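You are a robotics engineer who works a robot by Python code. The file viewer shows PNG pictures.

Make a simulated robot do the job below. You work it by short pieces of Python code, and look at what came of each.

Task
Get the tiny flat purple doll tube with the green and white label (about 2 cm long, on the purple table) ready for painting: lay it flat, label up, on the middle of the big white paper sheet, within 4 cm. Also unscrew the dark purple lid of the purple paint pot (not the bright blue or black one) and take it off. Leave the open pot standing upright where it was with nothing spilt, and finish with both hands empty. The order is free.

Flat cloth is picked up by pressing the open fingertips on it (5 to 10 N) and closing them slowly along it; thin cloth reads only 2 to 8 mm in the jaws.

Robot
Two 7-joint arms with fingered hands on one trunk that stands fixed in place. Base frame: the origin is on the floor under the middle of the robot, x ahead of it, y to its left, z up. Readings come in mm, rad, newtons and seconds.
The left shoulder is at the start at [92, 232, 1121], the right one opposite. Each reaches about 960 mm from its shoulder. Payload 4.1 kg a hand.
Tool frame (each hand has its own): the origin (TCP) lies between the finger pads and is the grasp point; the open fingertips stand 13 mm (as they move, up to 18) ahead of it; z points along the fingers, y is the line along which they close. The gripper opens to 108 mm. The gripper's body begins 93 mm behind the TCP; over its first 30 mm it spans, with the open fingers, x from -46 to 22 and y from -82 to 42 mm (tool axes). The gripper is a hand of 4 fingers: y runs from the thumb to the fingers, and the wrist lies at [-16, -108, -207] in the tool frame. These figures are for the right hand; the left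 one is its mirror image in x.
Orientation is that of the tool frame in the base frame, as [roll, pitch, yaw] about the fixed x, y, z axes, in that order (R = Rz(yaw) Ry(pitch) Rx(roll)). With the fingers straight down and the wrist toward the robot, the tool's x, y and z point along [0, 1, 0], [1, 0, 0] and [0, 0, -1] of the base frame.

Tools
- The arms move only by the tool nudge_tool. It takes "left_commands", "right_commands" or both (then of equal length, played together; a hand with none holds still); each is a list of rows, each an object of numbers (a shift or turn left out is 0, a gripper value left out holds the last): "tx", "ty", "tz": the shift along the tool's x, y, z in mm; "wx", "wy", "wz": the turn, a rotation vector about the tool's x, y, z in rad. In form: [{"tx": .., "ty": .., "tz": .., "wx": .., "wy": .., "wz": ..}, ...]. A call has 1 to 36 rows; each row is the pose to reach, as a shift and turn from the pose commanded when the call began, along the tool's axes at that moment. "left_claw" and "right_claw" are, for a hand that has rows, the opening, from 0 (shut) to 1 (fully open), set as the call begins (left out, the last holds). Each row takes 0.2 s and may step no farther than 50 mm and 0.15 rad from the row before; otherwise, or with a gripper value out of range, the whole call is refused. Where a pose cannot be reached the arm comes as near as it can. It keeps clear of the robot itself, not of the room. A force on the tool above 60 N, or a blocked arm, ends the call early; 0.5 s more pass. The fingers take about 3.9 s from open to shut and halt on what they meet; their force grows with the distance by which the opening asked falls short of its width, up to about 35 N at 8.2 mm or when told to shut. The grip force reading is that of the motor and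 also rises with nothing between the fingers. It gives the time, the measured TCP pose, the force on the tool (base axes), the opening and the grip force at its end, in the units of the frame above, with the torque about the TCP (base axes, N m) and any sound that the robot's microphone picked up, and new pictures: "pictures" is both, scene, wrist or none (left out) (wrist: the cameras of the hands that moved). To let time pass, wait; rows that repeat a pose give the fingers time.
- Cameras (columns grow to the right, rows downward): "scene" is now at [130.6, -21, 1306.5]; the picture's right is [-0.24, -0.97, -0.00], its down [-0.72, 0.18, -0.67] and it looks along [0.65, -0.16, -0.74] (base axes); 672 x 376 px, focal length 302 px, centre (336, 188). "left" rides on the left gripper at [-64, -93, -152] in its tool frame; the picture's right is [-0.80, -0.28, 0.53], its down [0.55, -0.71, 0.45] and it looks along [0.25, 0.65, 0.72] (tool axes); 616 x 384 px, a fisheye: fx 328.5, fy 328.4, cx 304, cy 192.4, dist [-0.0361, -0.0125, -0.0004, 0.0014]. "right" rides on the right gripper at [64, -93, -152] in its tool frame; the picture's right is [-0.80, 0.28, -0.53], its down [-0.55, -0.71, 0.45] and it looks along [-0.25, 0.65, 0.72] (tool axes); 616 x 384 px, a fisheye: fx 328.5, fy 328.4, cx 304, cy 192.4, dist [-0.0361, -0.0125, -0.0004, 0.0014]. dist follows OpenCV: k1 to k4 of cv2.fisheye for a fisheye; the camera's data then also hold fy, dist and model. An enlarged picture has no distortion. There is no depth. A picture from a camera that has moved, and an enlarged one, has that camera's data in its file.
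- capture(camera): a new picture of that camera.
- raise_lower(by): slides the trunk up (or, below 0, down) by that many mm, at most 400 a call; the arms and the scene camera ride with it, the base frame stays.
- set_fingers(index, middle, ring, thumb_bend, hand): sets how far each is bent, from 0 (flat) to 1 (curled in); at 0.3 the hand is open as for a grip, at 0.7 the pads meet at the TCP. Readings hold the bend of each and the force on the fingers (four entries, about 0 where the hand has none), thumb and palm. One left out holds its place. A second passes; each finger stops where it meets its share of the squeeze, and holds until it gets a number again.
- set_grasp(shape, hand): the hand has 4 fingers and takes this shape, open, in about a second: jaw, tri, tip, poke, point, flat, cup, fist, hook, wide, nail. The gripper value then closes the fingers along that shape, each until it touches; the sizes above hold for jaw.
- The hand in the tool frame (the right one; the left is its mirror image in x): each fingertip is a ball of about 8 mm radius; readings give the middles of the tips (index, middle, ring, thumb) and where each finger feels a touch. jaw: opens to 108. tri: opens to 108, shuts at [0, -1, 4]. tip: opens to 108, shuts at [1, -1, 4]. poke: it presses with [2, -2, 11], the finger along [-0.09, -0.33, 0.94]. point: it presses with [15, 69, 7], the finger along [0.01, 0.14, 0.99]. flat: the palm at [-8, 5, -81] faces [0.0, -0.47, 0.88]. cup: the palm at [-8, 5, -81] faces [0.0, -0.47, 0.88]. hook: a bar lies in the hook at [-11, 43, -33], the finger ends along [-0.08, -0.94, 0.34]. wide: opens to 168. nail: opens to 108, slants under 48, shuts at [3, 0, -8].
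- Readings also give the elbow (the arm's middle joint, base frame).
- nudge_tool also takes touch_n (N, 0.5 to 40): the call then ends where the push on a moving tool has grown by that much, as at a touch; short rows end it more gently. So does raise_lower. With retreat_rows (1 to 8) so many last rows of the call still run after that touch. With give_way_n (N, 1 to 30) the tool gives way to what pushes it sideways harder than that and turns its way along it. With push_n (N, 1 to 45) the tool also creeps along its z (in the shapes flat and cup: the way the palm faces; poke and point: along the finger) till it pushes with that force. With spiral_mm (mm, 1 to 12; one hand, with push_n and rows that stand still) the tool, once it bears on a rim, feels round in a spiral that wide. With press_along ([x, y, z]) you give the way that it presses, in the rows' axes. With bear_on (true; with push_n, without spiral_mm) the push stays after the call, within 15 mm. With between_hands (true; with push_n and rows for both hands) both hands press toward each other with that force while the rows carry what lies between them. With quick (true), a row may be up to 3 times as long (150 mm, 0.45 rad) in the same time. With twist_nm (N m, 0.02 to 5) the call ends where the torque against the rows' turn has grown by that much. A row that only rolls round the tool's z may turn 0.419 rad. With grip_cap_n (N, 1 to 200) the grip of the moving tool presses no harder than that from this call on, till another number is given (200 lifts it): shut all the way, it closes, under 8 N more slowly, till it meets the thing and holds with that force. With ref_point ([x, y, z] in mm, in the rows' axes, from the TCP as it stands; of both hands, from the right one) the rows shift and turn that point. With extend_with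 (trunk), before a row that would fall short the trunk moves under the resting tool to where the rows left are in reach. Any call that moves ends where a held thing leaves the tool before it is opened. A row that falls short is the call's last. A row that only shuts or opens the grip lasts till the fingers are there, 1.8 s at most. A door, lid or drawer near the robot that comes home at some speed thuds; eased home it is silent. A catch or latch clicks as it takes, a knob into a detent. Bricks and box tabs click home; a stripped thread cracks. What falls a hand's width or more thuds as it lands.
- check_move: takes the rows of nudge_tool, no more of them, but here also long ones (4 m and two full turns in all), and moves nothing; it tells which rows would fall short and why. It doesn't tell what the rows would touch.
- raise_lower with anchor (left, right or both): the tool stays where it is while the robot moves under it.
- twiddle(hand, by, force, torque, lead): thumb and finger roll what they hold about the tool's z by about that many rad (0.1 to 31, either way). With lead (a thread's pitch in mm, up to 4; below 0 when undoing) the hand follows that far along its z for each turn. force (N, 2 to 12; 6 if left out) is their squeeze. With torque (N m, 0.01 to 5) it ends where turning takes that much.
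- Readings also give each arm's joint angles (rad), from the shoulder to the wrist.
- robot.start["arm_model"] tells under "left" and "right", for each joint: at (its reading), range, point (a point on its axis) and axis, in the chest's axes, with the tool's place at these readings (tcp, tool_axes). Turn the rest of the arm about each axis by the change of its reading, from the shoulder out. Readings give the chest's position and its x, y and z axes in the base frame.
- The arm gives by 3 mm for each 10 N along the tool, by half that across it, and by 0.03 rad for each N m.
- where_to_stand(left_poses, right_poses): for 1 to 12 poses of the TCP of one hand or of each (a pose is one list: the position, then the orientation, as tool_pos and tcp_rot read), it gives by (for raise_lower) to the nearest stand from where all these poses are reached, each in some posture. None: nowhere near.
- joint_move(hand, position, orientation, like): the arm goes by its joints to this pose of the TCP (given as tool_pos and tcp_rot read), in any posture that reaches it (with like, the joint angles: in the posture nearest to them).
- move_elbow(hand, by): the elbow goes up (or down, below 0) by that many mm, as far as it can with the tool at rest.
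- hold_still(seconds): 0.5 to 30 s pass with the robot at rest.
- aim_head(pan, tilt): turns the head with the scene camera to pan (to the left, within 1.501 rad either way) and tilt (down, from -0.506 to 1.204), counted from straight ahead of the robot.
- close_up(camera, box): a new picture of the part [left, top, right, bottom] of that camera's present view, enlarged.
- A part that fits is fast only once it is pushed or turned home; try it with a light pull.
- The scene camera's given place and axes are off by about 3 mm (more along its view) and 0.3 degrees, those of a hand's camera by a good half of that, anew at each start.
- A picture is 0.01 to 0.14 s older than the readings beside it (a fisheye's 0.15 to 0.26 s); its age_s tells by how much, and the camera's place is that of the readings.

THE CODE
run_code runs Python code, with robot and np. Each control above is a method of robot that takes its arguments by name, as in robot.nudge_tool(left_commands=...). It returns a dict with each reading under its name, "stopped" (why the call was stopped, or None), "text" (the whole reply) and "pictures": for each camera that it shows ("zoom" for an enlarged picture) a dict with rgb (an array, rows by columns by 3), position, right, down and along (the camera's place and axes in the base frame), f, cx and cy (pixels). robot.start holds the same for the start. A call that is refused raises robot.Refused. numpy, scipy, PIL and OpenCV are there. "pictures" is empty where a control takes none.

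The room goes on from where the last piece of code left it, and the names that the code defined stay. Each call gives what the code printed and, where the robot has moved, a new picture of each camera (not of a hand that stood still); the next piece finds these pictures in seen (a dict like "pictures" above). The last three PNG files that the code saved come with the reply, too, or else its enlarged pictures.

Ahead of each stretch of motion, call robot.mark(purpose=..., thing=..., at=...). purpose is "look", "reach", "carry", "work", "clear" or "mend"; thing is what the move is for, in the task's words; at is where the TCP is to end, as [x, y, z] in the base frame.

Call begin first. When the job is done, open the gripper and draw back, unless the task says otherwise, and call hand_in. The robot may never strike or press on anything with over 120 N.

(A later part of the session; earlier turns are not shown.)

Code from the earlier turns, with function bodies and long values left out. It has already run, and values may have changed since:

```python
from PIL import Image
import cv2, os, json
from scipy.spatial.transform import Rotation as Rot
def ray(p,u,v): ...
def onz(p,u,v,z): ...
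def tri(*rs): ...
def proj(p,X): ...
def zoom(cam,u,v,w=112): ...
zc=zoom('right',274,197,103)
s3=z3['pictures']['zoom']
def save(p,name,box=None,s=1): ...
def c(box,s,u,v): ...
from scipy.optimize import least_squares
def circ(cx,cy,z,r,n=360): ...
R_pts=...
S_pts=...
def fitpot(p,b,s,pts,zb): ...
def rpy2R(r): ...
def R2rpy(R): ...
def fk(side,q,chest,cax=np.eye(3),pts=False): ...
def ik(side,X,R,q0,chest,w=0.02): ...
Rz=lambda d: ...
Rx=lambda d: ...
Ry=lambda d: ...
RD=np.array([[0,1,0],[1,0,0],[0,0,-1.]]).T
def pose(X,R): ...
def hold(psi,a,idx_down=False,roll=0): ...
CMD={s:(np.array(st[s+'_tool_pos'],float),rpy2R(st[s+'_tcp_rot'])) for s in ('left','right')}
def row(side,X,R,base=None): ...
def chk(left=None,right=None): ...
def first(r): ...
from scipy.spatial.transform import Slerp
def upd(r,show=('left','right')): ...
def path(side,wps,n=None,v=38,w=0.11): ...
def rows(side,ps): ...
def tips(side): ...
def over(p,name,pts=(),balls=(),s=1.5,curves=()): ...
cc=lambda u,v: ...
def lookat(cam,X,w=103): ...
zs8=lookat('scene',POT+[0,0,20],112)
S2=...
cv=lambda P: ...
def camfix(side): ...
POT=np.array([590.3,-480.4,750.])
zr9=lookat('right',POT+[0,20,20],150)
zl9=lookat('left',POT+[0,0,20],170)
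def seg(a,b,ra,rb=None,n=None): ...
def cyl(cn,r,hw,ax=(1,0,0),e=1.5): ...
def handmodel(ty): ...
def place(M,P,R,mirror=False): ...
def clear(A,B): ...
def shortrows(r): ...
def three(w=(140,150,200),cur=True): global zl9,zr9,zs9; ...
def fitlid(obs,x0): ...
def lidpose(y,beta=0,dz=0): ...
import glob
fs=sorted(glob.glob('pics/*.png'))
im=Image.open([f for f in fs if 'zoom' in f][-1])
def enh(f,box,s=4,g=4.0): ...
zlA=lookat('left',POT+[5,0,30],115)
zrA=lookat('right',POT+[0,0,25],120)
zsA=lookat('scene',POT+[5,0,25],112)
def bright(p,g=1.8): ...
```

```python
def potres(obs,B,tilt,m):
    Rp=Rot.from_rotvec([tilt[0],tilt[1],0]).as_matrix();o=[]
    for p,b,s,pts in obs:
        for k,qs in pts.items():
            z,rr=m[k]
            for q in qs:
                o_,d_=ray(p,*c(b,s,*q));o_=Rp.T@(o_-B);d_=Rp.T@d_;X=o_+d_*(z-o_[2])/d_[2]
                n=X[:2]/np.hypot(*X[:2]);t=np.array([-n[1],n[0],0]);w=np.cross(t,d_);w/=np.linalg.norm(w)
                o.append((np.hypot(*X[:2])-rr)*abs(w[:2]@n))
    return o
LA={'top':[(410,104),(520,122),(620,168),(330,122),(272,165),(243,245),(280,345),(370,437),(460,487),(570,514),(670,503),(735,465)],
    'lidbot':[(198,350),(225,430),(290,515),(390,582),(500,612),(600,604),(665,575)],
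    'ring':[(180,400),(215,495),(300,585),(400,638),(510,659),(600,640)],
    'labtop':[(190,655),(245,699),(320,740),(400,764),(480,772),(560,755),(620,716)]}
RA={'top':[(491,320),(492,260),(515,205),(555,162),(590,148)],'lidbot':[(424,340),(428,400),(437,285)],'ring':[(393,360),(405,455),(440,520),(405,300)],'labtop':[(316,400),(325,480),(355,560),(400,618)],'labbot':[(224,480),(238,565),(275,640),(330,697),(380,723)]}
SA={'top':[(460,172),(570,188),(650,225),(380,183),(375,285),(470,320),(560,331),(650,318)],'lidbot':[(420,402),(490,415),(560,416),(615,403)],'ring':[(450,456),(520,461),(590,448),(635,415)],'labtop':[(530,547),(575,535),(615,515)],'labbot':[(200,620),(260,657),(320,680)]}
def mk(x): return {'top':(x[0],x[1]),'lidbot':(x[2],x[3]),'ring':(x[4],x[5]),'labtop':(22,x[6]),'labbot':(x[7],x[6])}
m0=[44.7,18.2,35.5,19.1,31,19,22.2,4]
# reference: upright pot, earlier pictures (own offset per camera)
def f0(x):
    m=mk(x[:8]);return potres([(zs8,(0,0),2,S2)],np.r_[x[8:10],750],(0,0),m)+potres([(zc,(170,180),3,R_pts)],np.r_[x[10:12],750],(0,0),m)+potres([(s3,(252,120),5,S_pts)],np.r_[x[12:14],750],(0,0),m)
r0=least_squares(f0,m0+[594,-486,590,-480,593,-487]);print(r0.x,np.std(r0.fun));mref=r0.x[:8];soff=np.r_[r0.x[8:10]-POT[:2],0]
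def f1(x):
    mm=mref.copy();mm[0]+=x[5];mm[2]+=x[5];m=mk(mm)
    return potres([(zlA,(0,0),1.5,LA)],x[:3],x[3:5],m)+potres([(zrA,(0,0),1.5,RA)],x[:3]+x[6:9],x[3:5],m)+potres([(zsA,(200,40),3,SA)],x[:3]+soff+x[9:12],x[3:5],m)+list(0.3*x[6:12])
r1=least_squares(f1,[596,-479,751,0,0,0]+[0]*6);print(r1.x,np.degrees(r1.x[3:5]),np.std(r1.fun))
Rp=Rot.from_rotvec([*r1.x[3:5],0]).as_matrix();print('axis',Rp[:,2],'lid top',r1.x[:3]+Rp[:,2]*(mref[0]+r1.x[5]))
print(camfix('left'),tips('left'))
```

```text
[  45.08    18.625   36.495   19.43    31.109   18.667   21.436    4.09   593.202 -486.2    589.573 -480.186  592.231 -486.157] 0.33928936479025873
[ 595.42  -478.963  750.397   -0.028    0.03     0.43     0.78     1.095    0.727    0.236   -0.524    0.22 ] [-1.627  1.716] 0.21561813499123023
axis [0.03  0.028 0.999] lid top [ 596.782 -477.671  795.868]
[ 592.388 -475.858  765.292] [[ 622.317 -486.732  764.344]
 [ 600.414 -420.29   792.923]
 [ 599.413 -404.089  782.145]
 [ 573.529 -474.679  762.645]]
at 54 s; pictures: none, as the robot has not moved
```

```python
camfix('right')
POT=np.array([595.3,-479.2,750.]);LID=np.array([596.0,-479.4,792.2])
H=hold(-100,34.8)
PH=POT+[0,0,12.0]-H@np.array([1.2,1.0,4.7])
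y1=np.degrees(R2rpy(CMD['right'][1])[2])-90
P0,R0=CMD['right']
pr=[(P0+[0,0,8],R0),(P0+[1,0,15],R0)]+[lidpose(y,0,18) for y in y1+(14-y1)*np.array([.08,.2,.32,.44,.56,.68,.8,.92,1])]
Pl,Rl=CMD['left']
sl=Slerp([0,1],Rot.from_matrix([Rl,H]))
pl=[(Pl+(PH-Pl)*u,sl(u).as_matrix()) for u in (0,0,0,0,0.1,0.3,0.5,0.7,0.85,0.95,1)]
print(Pl,PH,[l for l in chk(left=pl,right=pr)['text'].split('\n') if 'fingertips' not in l])
robot.mark(purpose='mend',thing='purple paint pot and its lid',at=list(lidpose(14)[0]))
r=upd(robot.nudge_tool(left_commands=rows('left',pl),right_commands=rows('right',pr),left_claw=56/108,right_claw=42/108))
print(camfix('left'),camfix('right'),lidpose(14,0,18)[0])
three()
```

```text
[ 592.388 -475.858  765.292] [ 594.866 -475.9    765.668] ['every row is in reach']
t: 55.5
left_tool_pos: [594.5, -474.6, 764.9]
left_tcp_rot: [-3.128, 0.964, 1.415]
left_contact_force: [1.0, 3.7, -0.3]
left_torque: [-0.05, 0.07, 0.0]
left_width: 38.6
left_gripper_force: 35.4
left_shape: tip
left_bend: [0.56, 1.0, 1.0, 0.56]
left_finger forces: [26.0, 0.0, 0.0, 0.0, 26.6, 0.0]
left_fingertips: [[-2.5, 29.0, 3.0], [9.2, -1.9, -64.2], [27.1, -5.5, -71.0], [1.3, -21.5, 0.7]]
left_touch: [[-2.2, 24.2, 3.0], -, -, [0.9, -16.5, 1.4]]
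left_joint angles: [1.695, -0.119, -1.232, 0.773, -1.976, 0.513, -1.524]
left_elbow: [424.4, 39.7, 895.8]
right_tool_pos: [588.1, -482.1, 803.7]
right_tcp_rot: [-3.134, -0.006, 2.918]
right_contact_force: [-2.6, -4.2, 6.9]
right_torque: [-0.06, 0.01, -0.02]
right_width: 0.0
right_gripper_force: 0.1
right_shape: tip
right_bend: [0.73, 0.93, 0.95, 0.7]
right_finger forces: [13.3, 0.0, 0.0, 0.0, 0.0, 0.0]
right_fingertips: [[4.6, -7.5, -0.3], [-9.4, -4.7, -51.3], [-26.8, -7.7, -59.3], [-0.6, -17.6, 4.5]]
right_touch: [[-0.6, -7.4, 3.9], -, -, -]
right_joint angles: [0.965, 1.363, -0.592, 1.075, -1.089, 1.721, 1.827]
right_elbow: [268.3, -573.9, 895.6]
left joints allow a turn about the tool's z of: [0.349, 0.0]
right joints allow a turn about the tool's z of: [1.047, -0.524]
trunk travel left (down, up): [-386.0, 554.0]
chest position: [3.4, -2.5, 878.7]
chest axes: [[1.0, -0.0001, -0.0034], [0.0001, 1.0, 0.003], [0.0034, -0.003, 1.0]]
head pan, tilt: [-0.246, 0.836]
stopped in row 1 (right hand): the held thing left the tool; the commanded pose is now the measured one
[ 594.353 -473.522  766.736] [ 587.677 -480.531  804.517] [ 596.534 -478.236  813.2  ]
at 56 s; pictures: scene, right, a.png, b.png, c.png
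```

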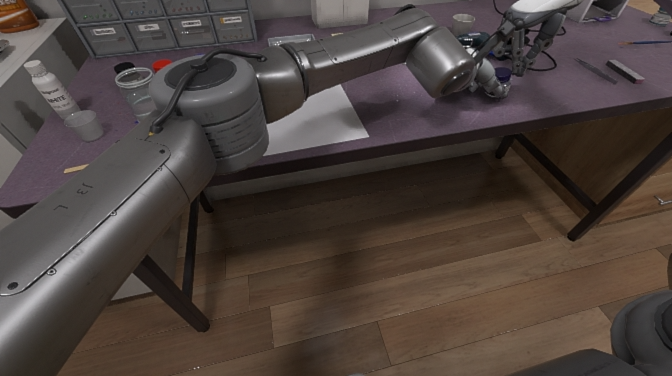

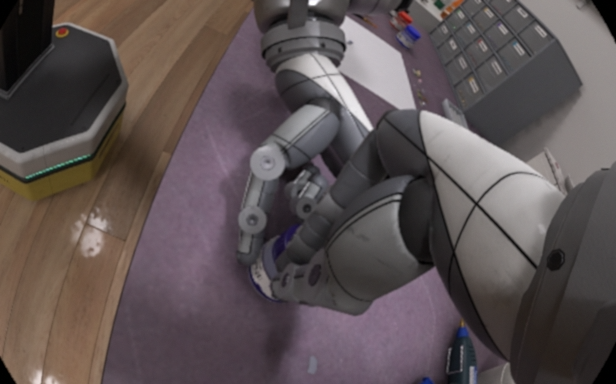

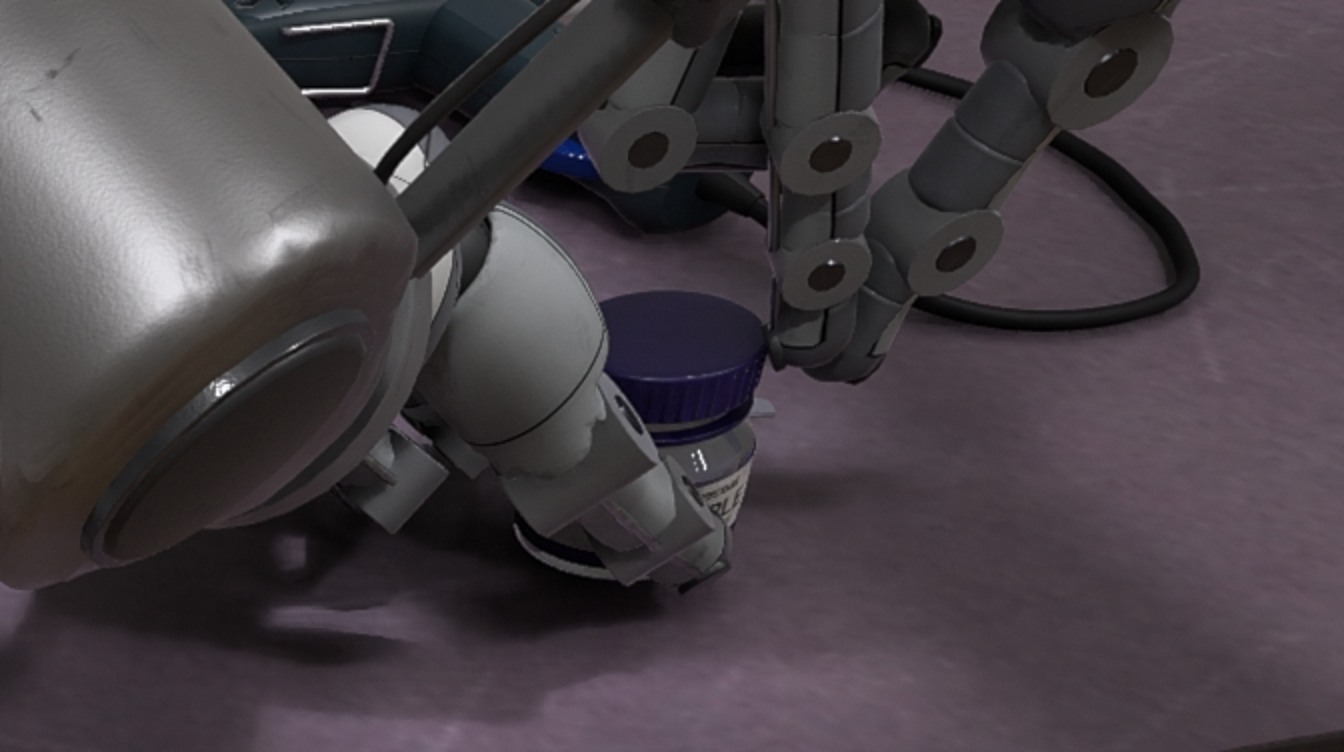

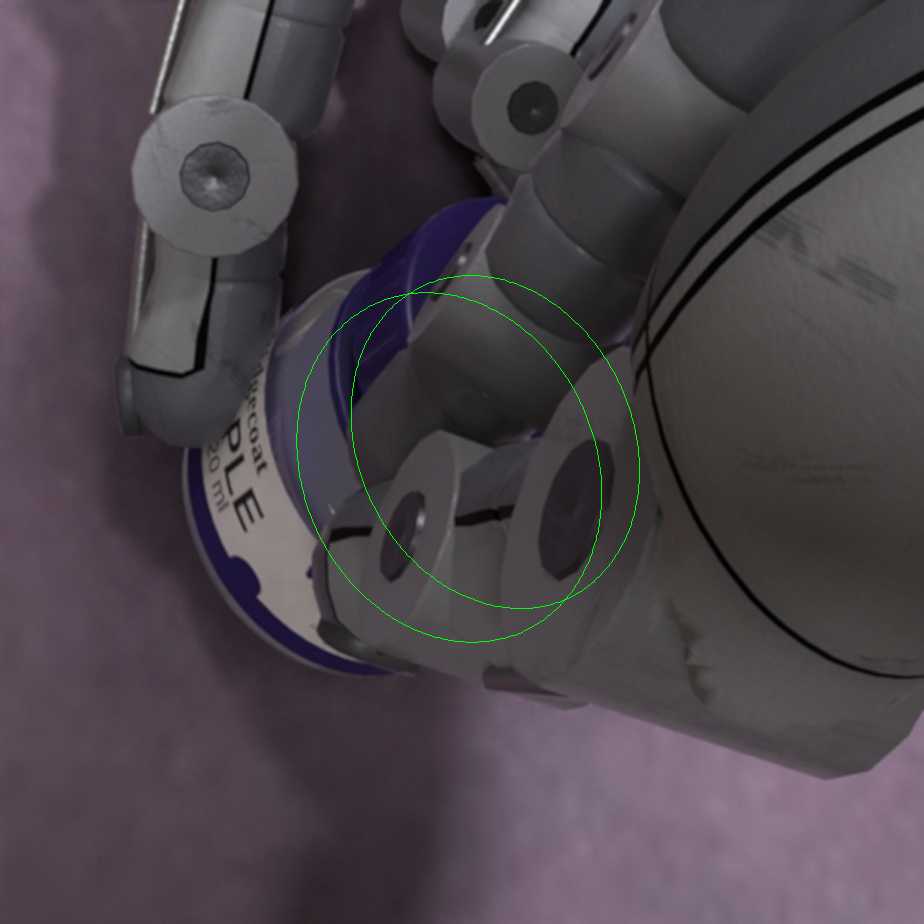

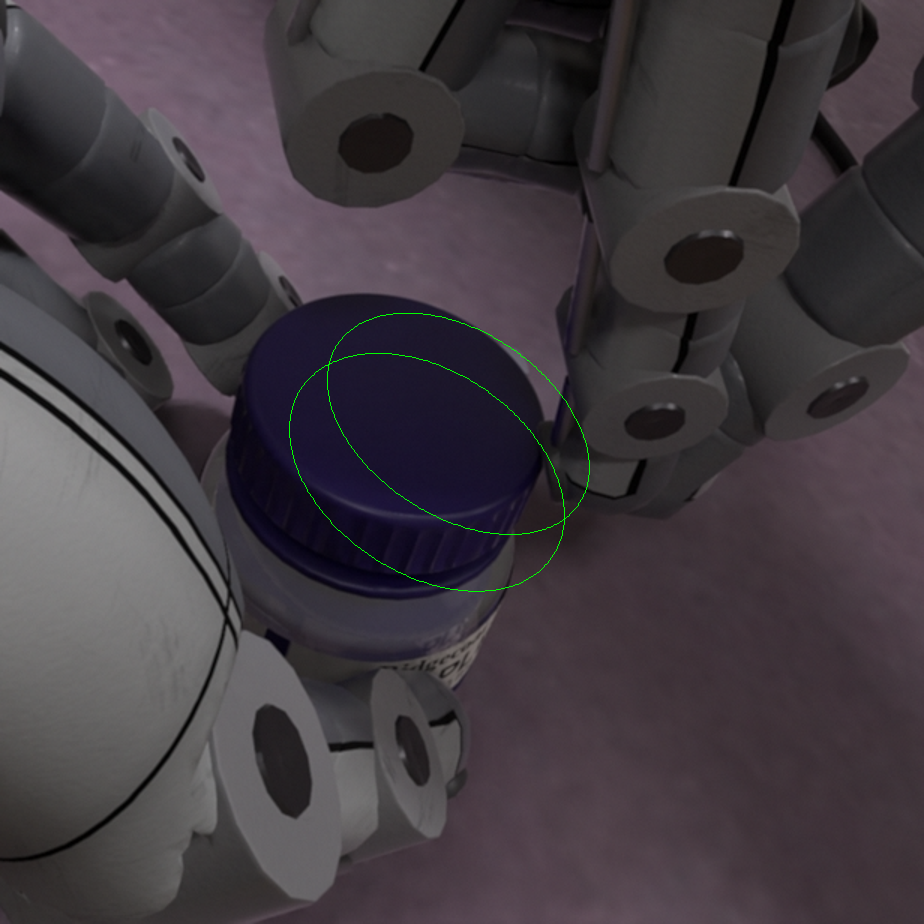

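```python
P0,R0=CMD['right']
robot.mark(purpose='mend',thing='dark purple lid of the purple paint pot',at=list(P0+[0,-4,16]))
r=upd(robot.nudge_tool(right_commands=rows('right',[(P0+[-1,-4,9],R0),(P0+[0,-4,16],R0)])))
print(camfix('left'),camfix('right'))
three()
```

```text
t: 56.7
left_tool_pos: [593.9, -475.9, 764.9]
left_tcp_rot: [-3.131, 0.965, 1.41]
left_contact_force: [0.0, -0.3, -0.1]
left_torque: [-0.04, 0.01, 0.02]
left_width: 38.4
left_gripper_force: 34.8
left_shape: tip
left_bend: [0.56, 1.0, 1.0, 0.56]
left_finger forces: [26.0, 0.0, 0.0, 0.0, 25.9, 0.1]
left_fingertips: [[-2.5, 29.0, 3.0], [9.2, -1.9, -64.2], [27.1, -5.5, -71.0], [1.0, -22.0, 2.4]]
left_touch: [[-2.3, 23.6, 2.8], -, -, [0.7, -17.3, 1.6]]
left_joint angles: [1.695, -0.12, -1.234, 0.773, -1.977, 0.513, -1.522]
left_elbow: [423.6, 41.7, 897.1]
right_tool_pos: [589.8, -485.5, 819.2]
right_tcp_rot: [-3.136, -0.006, 2.919]
right_contact_force: [-0.8, -0.3, 0.2]
right_torque: [-0.02, -0.01, 0.04]
right_width: 5.5
right_gripper_force: 0.1
right_shape: tip
right_bend: [0.71, 0.98, 1.0, 0.68]
right_finger forces: [0.1, 0.0, 0.1, 0.0, 0.0, 0.0]
right_fingertips: [[5.3, 4.3, 2.8], [-9.2, -4.2, -59.3], [-27.0, -6.6, -67.8], [1.7, -9.9, 3.3]]
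right_joint angles: [1.0, 1.363, -0.597, 1.051, -1.091, 1.751, 1.829]
right_elbow: [271.7, -574.8, 903.2]
right joints allow a turn about the tool's z of: [1.047, -0.524]
trunk travel left (down, up): [-386.0, 554.0]
chest position: [3.4, -2.5, 878.3]
chest axes: [[1.0, 0.0001, -0.0044], [-0.0001, 1.0, 0.0034], [0.0044, -0.0034, 1.0]]
head pan, tilt: [-0.246, 0.836]
[ 593.507 -475.691  766.181] [ 590.37  -484.451  818.101]
at 57 s; pictures: scene, right, a.png, b.png, c.png
```

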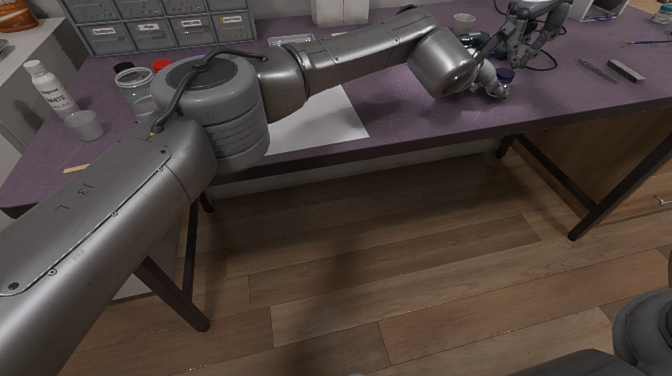

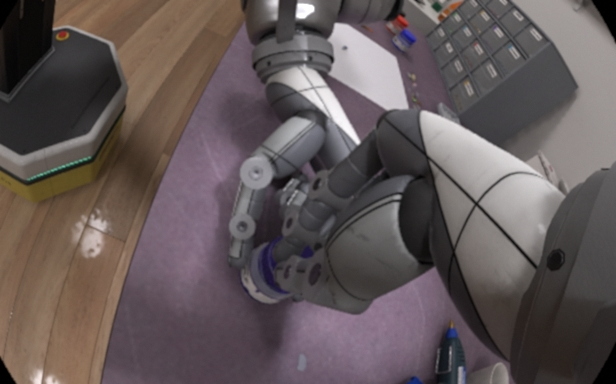

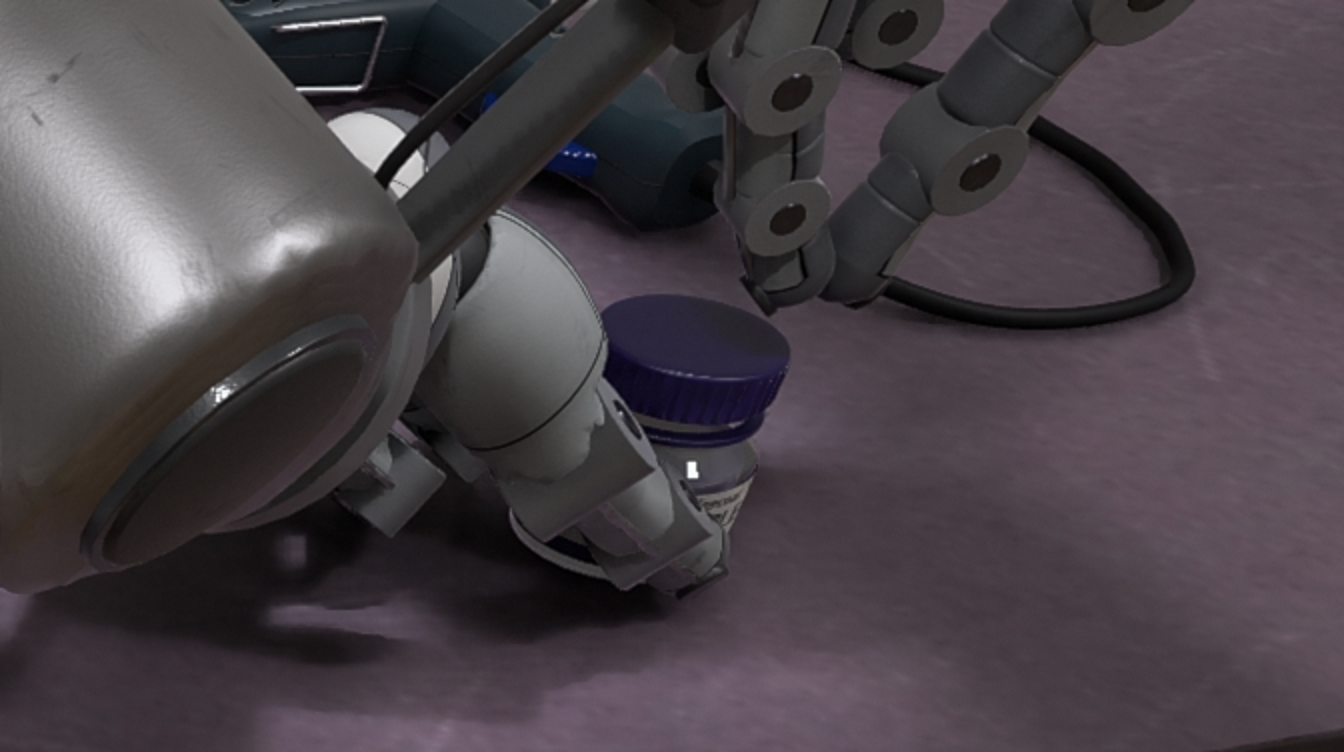

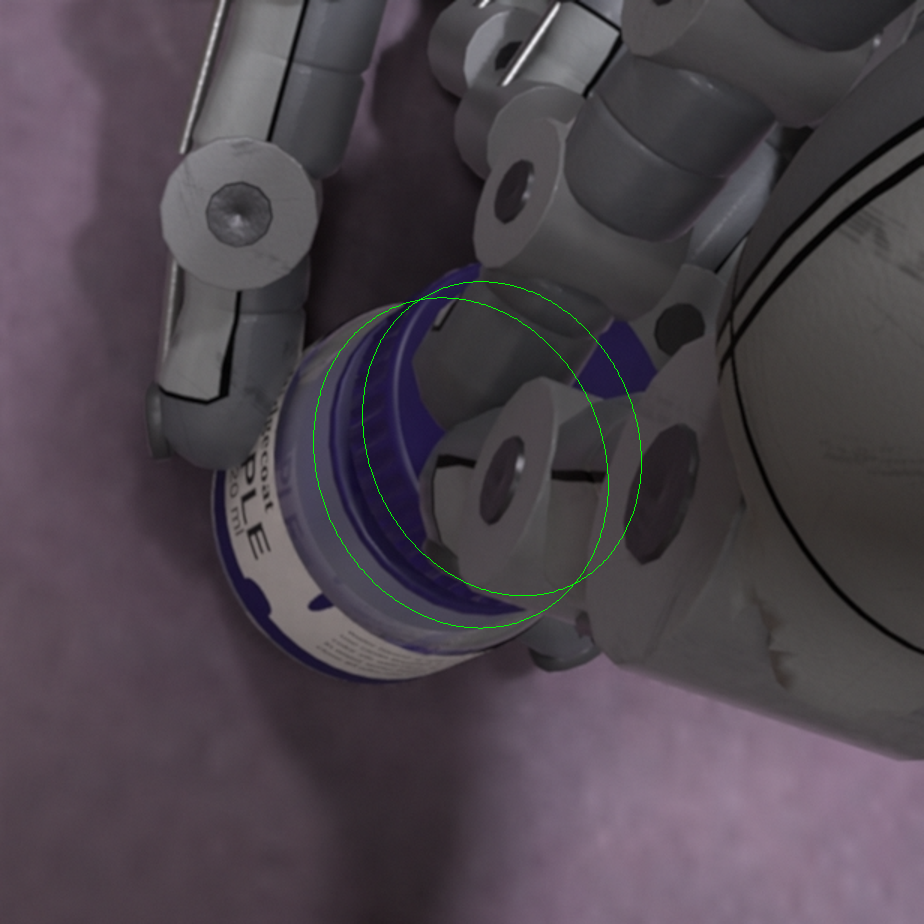

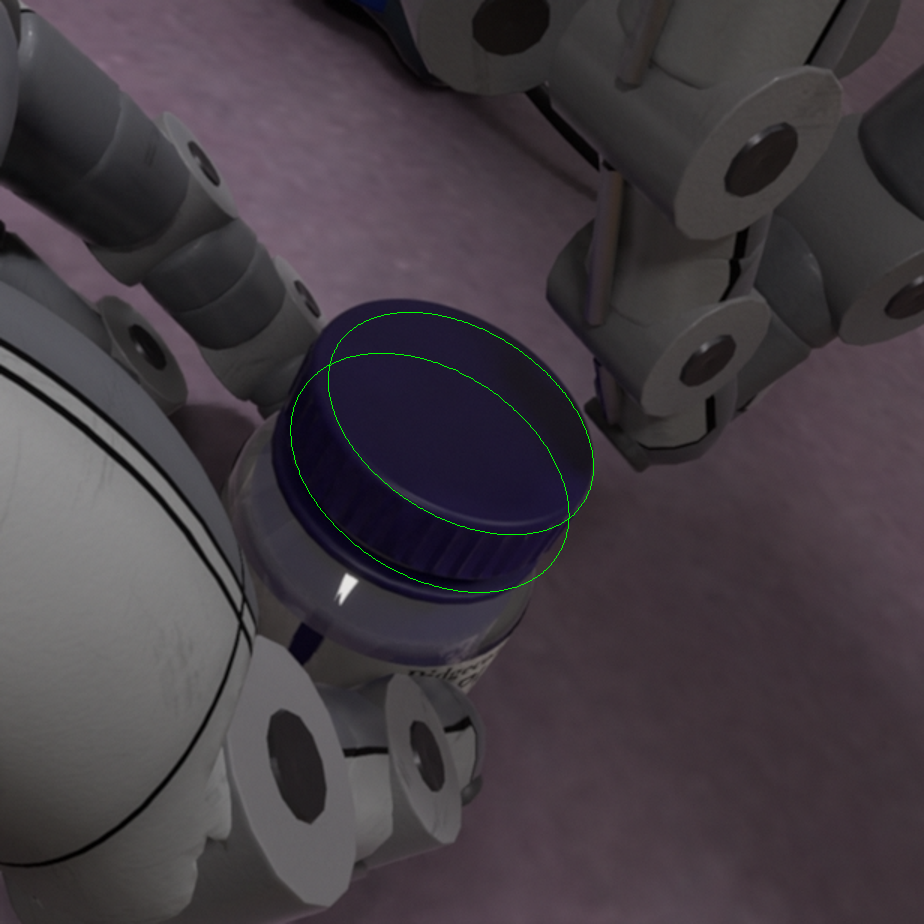

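```python
y1=np.degrees(R2rpy(CMD['right'][1])[2])-90
P0,R0=CMD['right']
us=np.array([.05,.16,.28,.40,.52,.64,.76,.87,.96,1])
pr=[(P0+(lidpose(14,0,18)[0]-P0)*u,Rz(y1+(14-y1)*u)@RD) for u in us]
Pl,Rl=CMD['left']
sl=Slerp([0,1],Rot.from_matrix([Rl,H]))
pl=[(Pl+(PH-Pl)*u,sl(u).as_matrix()) for u in (0,0,0,0.1,0.3,0.5,0.7,0.85,0.95,1)]
robot.mark(purpose='mend',thing='purple paint pot and its lid',at=list(lidpose(14)[0]))
r=upd(robot.nudge_tool(left_commands=rows('left',pl),right_commands=rows('right',pr),left_claw=54/108,right_claw=42/108))
print(camfix('left'),PH,camfix('right'),lidpose(14,0,18)[0])
three()
```

```text
t: 59.2
left_tool_pos: [596.1, -475.1, 764.4]
left_tcp_rot: [-3.134, 0.969, 1.407]
left_contact_force: [0.0, 1.1, 4.1]
left_torque: [0.02, 0.1, -0.02]
left_width: 55.4
left_gripper_force: 0.0
left_shape: tip
left_bend: [0.49, 0.93, 0.95, 0.48]
left_finger forces: [0.0, 0.0, 0.0, 0.1, 3.3, 0.0]
left_fingertips: [[-0.5, 34.7, 5.7], [8.8, -3.4, -51.0], [27.2, -8.0, -60.6], [2.8, -35.7, 2.7]]
left_touch: [-, -, -, [9.9, -36.8, 11.7]]
left_joint angles: [1.765, -0.112, -1.386, 0.757, -1.84, 0.433, -1.482]
left_elbow: [421.2, 37.3, 919.5]
right_tool_pos: [595.6, -480.1, 813.2]
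right_tcp_rot: [3.142, 0.005, 1.815]
right_contact_force: [-0.6, -0.3, -0.7]
right_torque: [-0.02, 0.02, 0.03]
right_width: 42.7
right_gripper_force: 0.0
right_shape: tip
right_bend: [0.54, 0.93, 0.95, 0.55]
right_finger forces: [0.0, 0.0, 0.0, 0.0, 0.0, 0.1]
right_fingertips: [[0.0, 28.9, 4.5], [-9.1, -4.4, -51.3], [-26.5, -7.8, -59.7], [-2.6, -30.2, 3.9]]
right_joint angles: [1.178, 1.731, -1.07, 1.564, -1.26, 0.998, 3.019]
right_elbow: [169.2, -599.0, 987.7]
left joints allow a turn about the tool's z of: [0.349, 0.0]
right joints allow a turn about the tool's z of: [0.0, -1.745]
trunk travel left (down, up): [-386.0, 554.0]
chest position: [2.6, -3.5, 879.6]
chest axes: [[1.0, 0.0, -0.0035], [0.0, 1.0, 0.0032], [0.0035, -0.0032, 1.0]]
head pan, tilt: [-0.246, 0.836]
[ 595.196 -476.12   765.595] [ 594.866 -475.9    765.668] [ 596.338 -479.667  812.384] [ 596.534 -478.236  813.2  ]
at 59 s; pictures: scene, right, left, a.png, b.png, c.png
```

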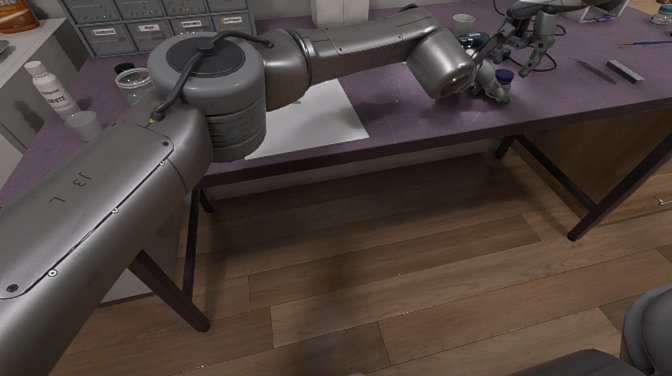

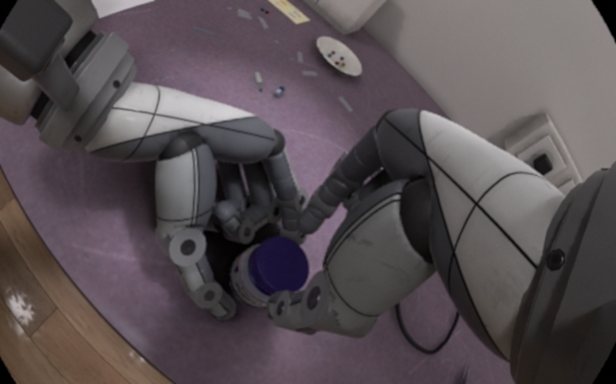

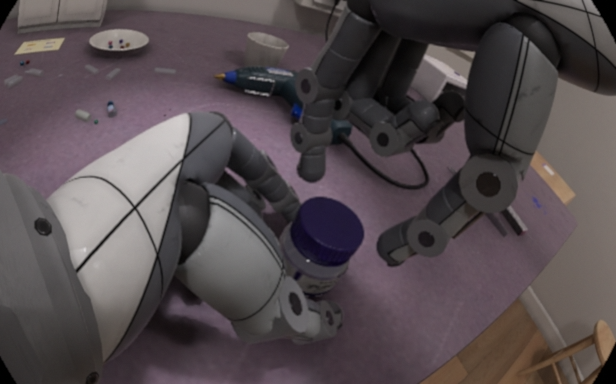

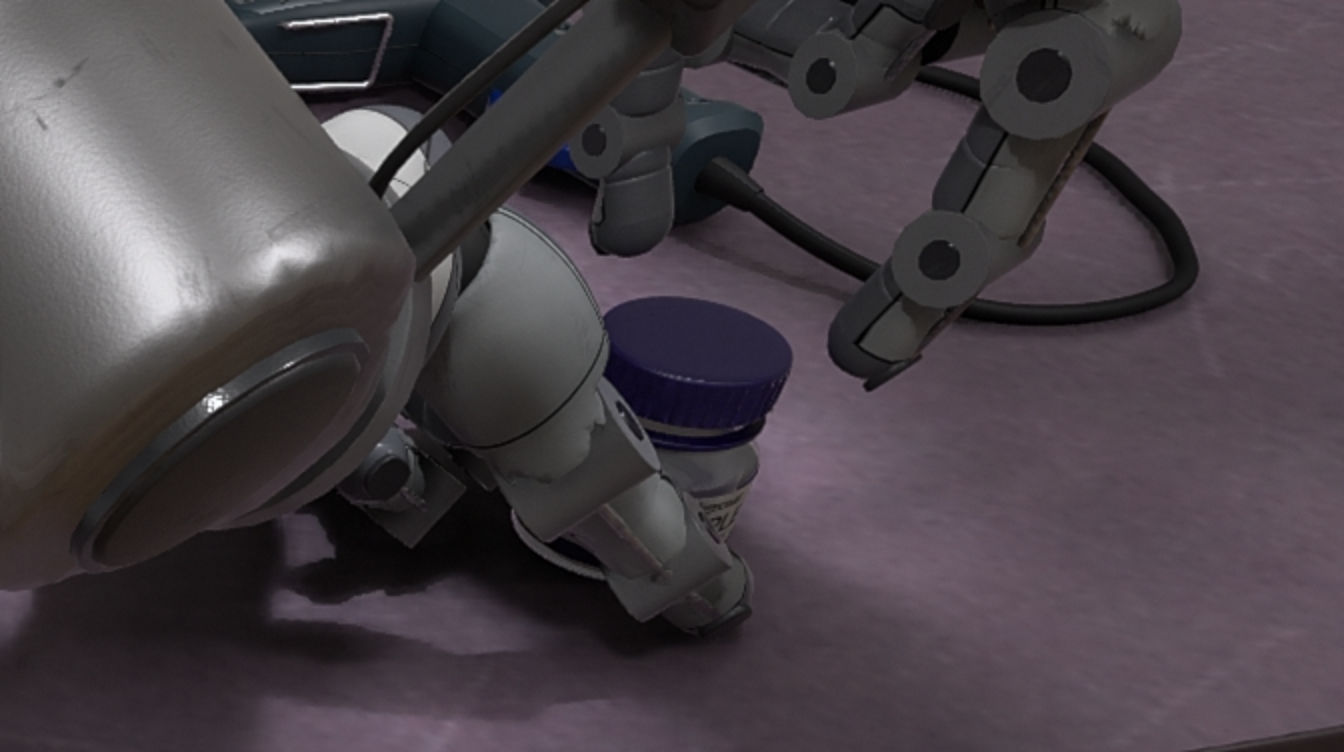

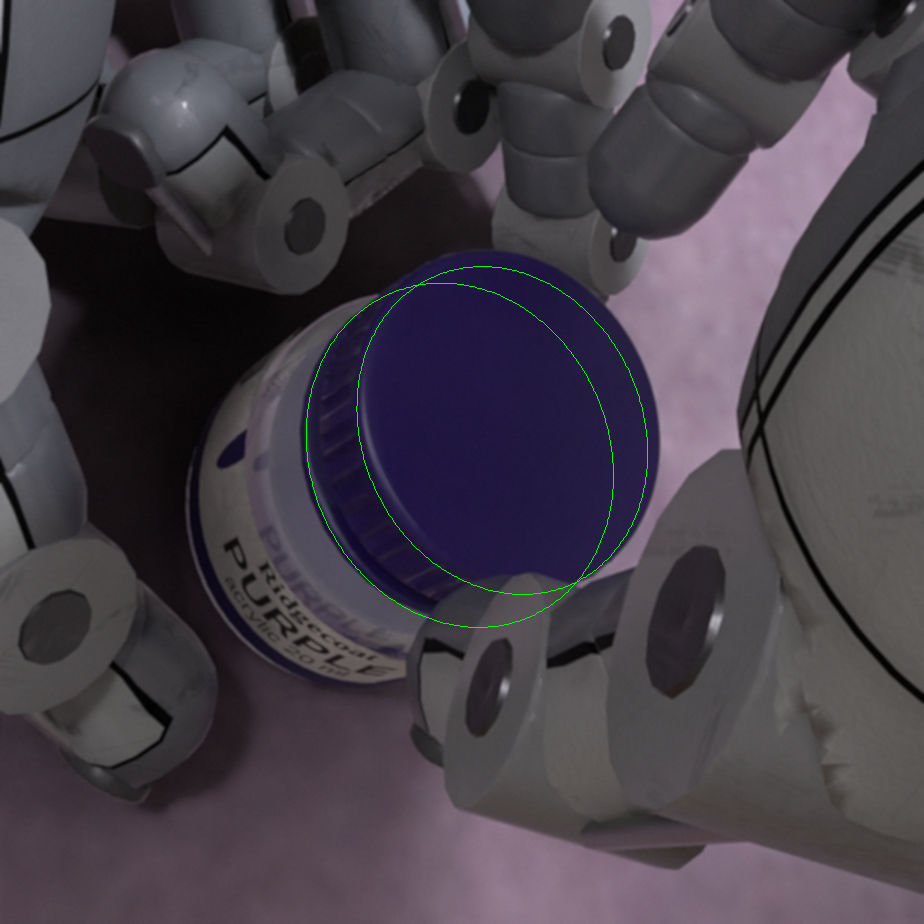

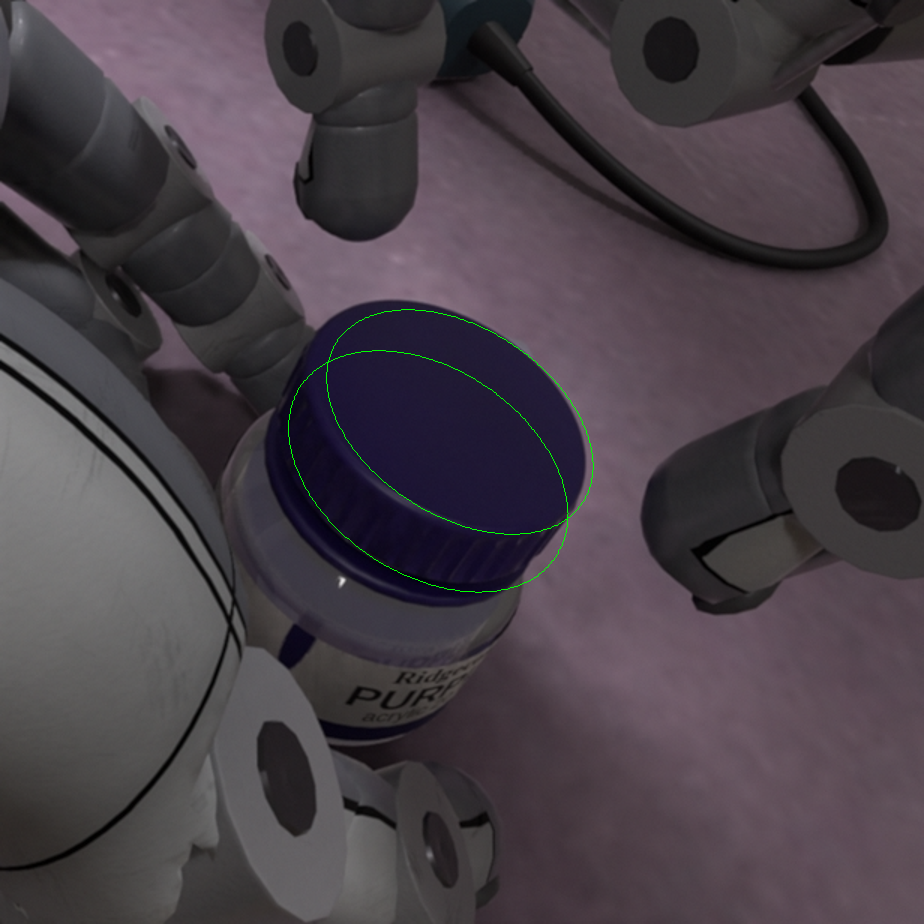

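```python
LB={'top':[(392,299),(480,320),(555,385),(586,460),(555,515),(480,530),(410,508),(345,450),(315,380),(335,320)],'lidbot':[(282,430),(310,505),(380,565),(460,586),(515,575)],'ring':[(265,450),(300,530),(370,586),(450,606),(505,592)],'labtop':[(260,590),(320,635),(400,663),(470,655)],'labbot':[(350,740),(400,730),(440,705)]}
RB={'top':[(485,249),(570,275),(635,350),(660,440),(645,520),(410,530),(372,460),(360,385),(390,290)],'lidbot':[(318,430),(335,510),(385,580)],'ring':[(299,430),(320,520),(375,595)],'labtop':[(248,450),(265,530),(315,605),(380,648)],'labbot':[(190,500),(210,585),(270,655),(360,682)]}
def fitup(obs,x0,tilt=False):
    def f(x):
        mm=mref.copy();mm[0]+=x[2];mm[2]+=x[2];m=mk(mm);B=np.r_[x[:2],750]
        return potres(obs[:1],B+x[6:9],(0,0),m)+potres(obs[1:],B+x[3:6],(0,0),m)+list(0.3*x[3:6])+list(0.8*x[6:9])
    r=least_squares(f,list(x0)+[0]*7);return r.x,np.std(r.fun)
x,e=fitup([(zl9,(0,0),1.5,LB),(zr9,(0,0),1.5,RB)],POT[:2]);print(x,e)
POT=np.r_[x[:2]+x[6:8],750]
Pl,Rl=CMD['left']
mid=Pl+Rl@np.array([1.0,0,3.8]);d=(POT-mid)*[1,1,0];print('mid',mid,'shift',d)
d=np.clip(d,-3,3)
robot.mark(purpose='mend',thing='purple paint pot',at=list(Pl+d))
r=upd(robot.nudge_tool(left_commands=rows('left',[(Pl+d+[0,0,0.4],Rl)]*2),left_claw=0),('left',))
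print(camfix('left'),camfix('right'),tips('left'))
LID[:2]=POT[:2]
three()
```

```text
[ 597.811 -478.938   -0.13     1.133   -0.665   -1.518   -0.159    0.093   -0.441] 0.3862510593322709
mid [ 594.749 -478.647  762.62 ] shift [ 2.903 -0.198 -0.   ]
t: 60.1
left_tool_pos: [599.5, -475.1, 765.5]
left_tcp_rot: [-3.134, 0.969, 1.407]
left_contact_force: [-0.2, 0.3, 0.9]
left_torque: [0.01, 0.0, -0.04]
left_width: 37.5
left_gripper_force: 5.1
left_shape: tip
left_bend: [0.57, 0.93, 0.95, 0.54]
left_finger forces: [1.1, 0.0, 0.1, 0.0, 1.5, 0.0]
left_fingertips: [[0.5, 25.3, 5.1], [8.8, -3.4, -51.0], [27.2, -8.0, -60.6], [1.6, -30.0, 2.7]]
left_touch: [[-0.6, 17.9, 4.7], -, -, [5.4, -26.1, 6.9]]
left_joint angles: [1.761, -0.115, -1.381, 0.74, -1.826, 0.433, -1.51]
left_elbow: [422.2, 37.5, 916.1]
left joints allow a turn about the tool's z of: [0.349, 0.0]
trunk travel left (down, up): [-386.0, 554.0]
chest position: [2.9, -3.6, 879.5]
chest axes: [[1.0, 0.0, -0.0039], [0.0, 1.0, 0.0033], [0.0039, -0.0033, 1.0]]
head pan, tilt: [-0.246, 0.836]
[ 597.996 -476.62   765.095] [ 595.77  -478.105  811.645] [[ 623.757 -483.244  762.092]
 [ 604.199 -428.196  787.132]
 [ 602.726 -409.345  777.419]
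 [ 569.698 -471.322  762.782]]
at 60 s; pictures: scene, left, a.png, b.png, c.png
```

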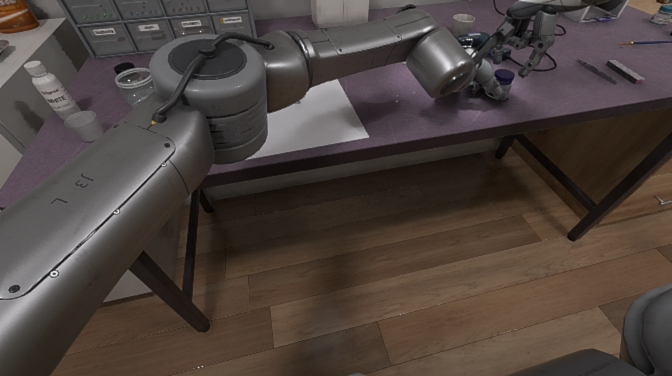

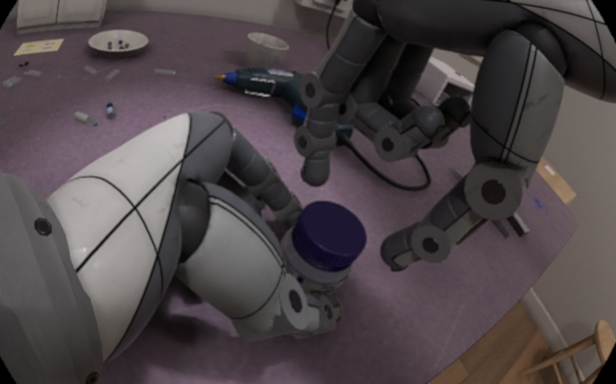

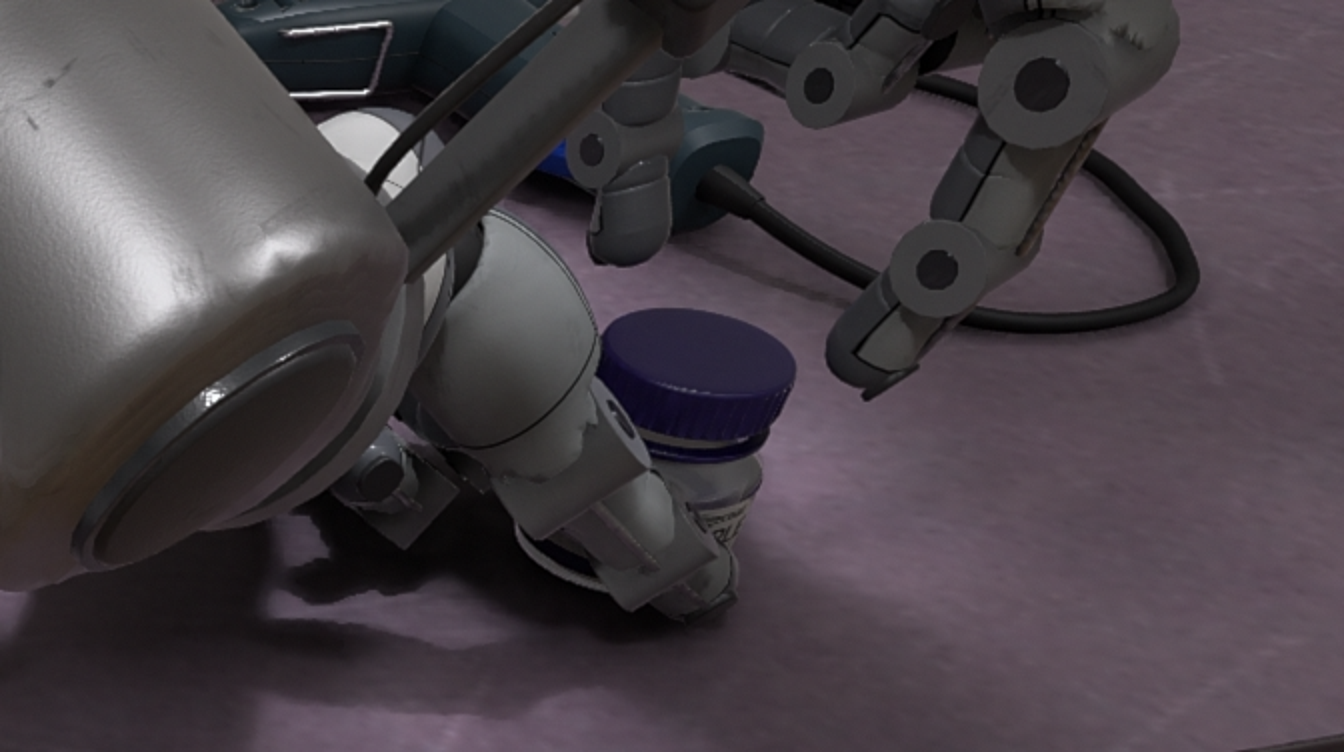

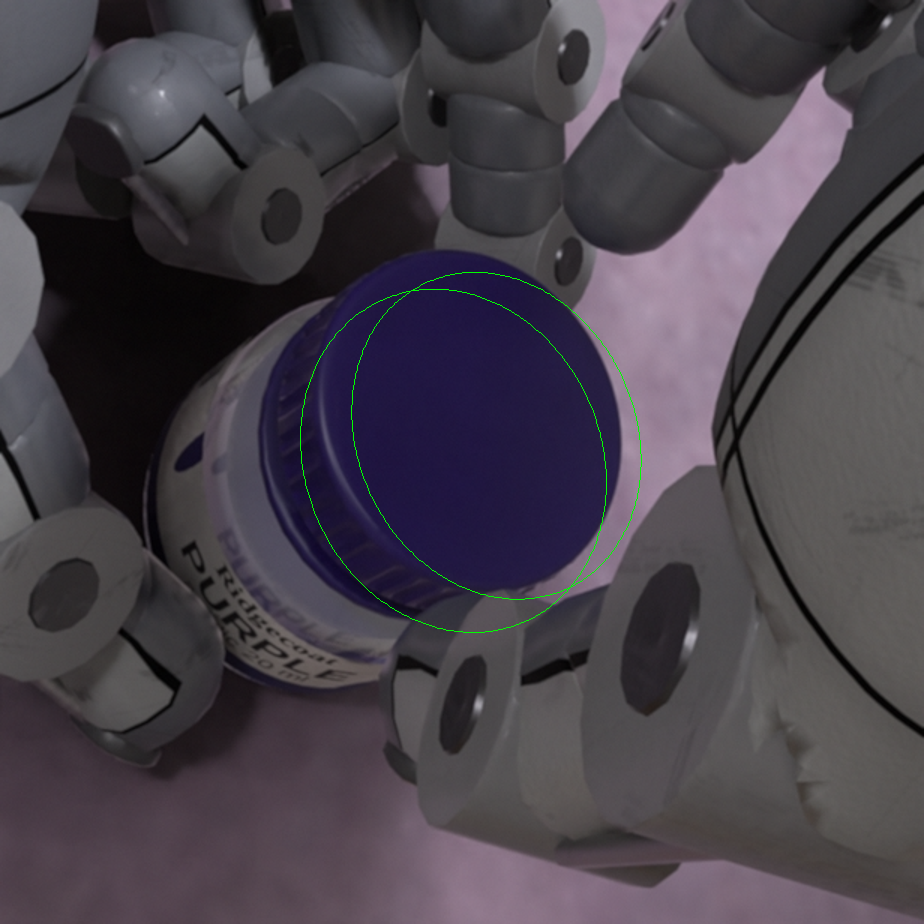

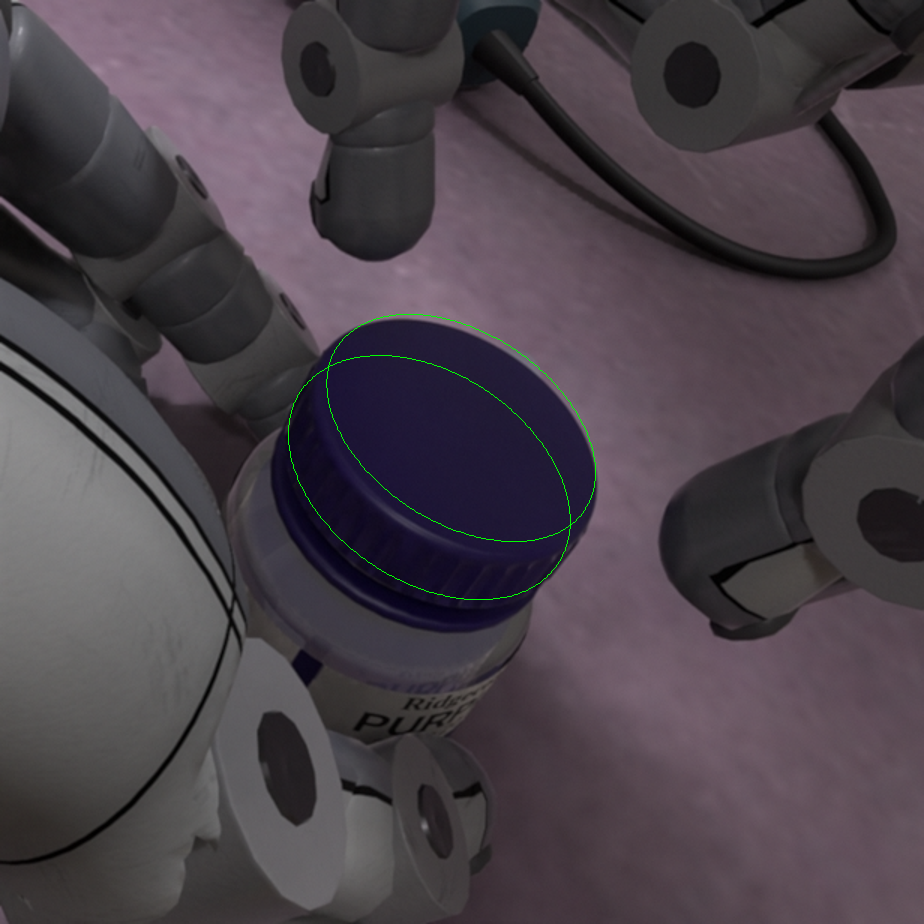

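```python
r=upd(robot.hold_still(seconds=1.2))
print(camfix('left'),camfix('right'),tips('left'))
zsB=lookat('scene',POT+[0,0,25],112)
def unwrap(p,C,rr=19.2,z0=772,z1=802,half=60):
    o=np.array(p['position']);a0=np.arctan2(o[1]-C[1],o[0]-C[0])
    A,Z=np.meshgrid(a0+np.radians(np.linspace(-half,half,600)),np.arange(z1,z0,-0.05))
    X=np.stack([C[0]+rr*np.cos(A),C[1]+rr*np.sin(A),Z],-1).reshape(-1,3);u=proj(p,X).reshape(*A.shape,2).astype(np.float32)
    return cv2.remap(p['rgb'],u[...,0],u[...,1],cv2.INTER_CUBIC)
def lidmask(p):
    a=p['rgb'].astype(float);m=((a[...,2]>1.28*a[...,0])&(a[...,2]>1.4*a[...,1])).astype(np.uint8)
    n,l,s,ce=cv2.connectedComponentsWithStats(m);i=1+np.argmax(s[1:,4]);return l==i
Image.fromarray(np.hstack([bright(zs8,1.6)['rgb'][60:290,240:470],bright(zsB,1.6)['rgb'][70:300,240:470]])).resize((1610,805),Image.BICUBIC).save('a.png')
zr9=lookat('right',POT+[0,0,40],150);zl9=lookat('left',POT+[0,0,40],200)
over(zr9,'b.png');over(zl9,'c.png')
```

```text
t: 61.3
left_tool_pos: [599.4, -475.3, 765.4]
left_tcp_rot: [-3.137, 0.969, 1.405]
left_contact_force: [0.2, 0.6, -0.7]
left_mean force: [0.33, -0.14, -0.02]
left_torque: [-0.01, 0.01, 0.01]
left_width: 34.3
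left_gripper_force: 15.6
left_shape: tip
left_bend: [0.59, 0.99, 1.0, 0.55]
left_finger forces: [14.2, 0.0, 0.0, 0.0, 14.3, 0.0]
left_fingertips: [[0.2, 21.5, 4.6], [9.0, -4.2, -60.8], [26.9, -5.8, -69.4], [2.4, -29.5, 3.6]]
left_touch: [[0.0, 16.6, 4.0], -, -, [1.5, -23.1, 2.9]]
left_joint angles: [1.761, -0.117, -1.382, 0.742, -1.827, 0.431, -1.506]
left_elbow: [422.6, 36.7, 918.9]
right_tool_pos: [595.7, -479.7, 813.0]
right_tcp_rot: [-3.14, 0.003, 1.817]
right_contact_force: [-1.2, 0.3, 0.9]
right_mean force: [0.08, -0.04, -0.15]
right_torque: [0.02, -0.02, 0.0]
right_width: 42.7
right_gripper_force: 0.0
right_shape: tip
right_bend: [0.54, 0.93, 0.95, 0.55]
right_finger forces: [0.0, 0.0, 0.0, 0.1, 0.0, 0.0]
right_fingertips: [[0.0, 28.9, 4.5], [-9.1, -4.4, -51.3], [-26.5, -7.8, -59.7], [-2.6, -30.2, 3.9]]
right_joint angles: [1.178, 1.731, -1.068, 1.562, -1.258, 1.002, 3.019]
right_elbow: [171.6, -598.6, 990.6]
trunk travel left (down, up): [-386.0, 554.0]
chest position: [3.0, -3.7, 879.5]
chest axes: [[1.0, 0.0, -0.004], [0.0, 1.0, 0.0034], [0.004, -0.0034, 1.0]]
head pan, tilt: [-0.246, 0.836]
[ 597.978 -476.822  765.052] [ 595.67  -478.105  811.745] [[ 619.964 -482.553  762.575]
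 [ 604.648 -420.181  792.412]
 [ 605.952 -402.931  782.529]
 [ 570.041 -471.905  761.46 ]]
at 61 s; pictures: scene, a.png, b.png, c.png
```

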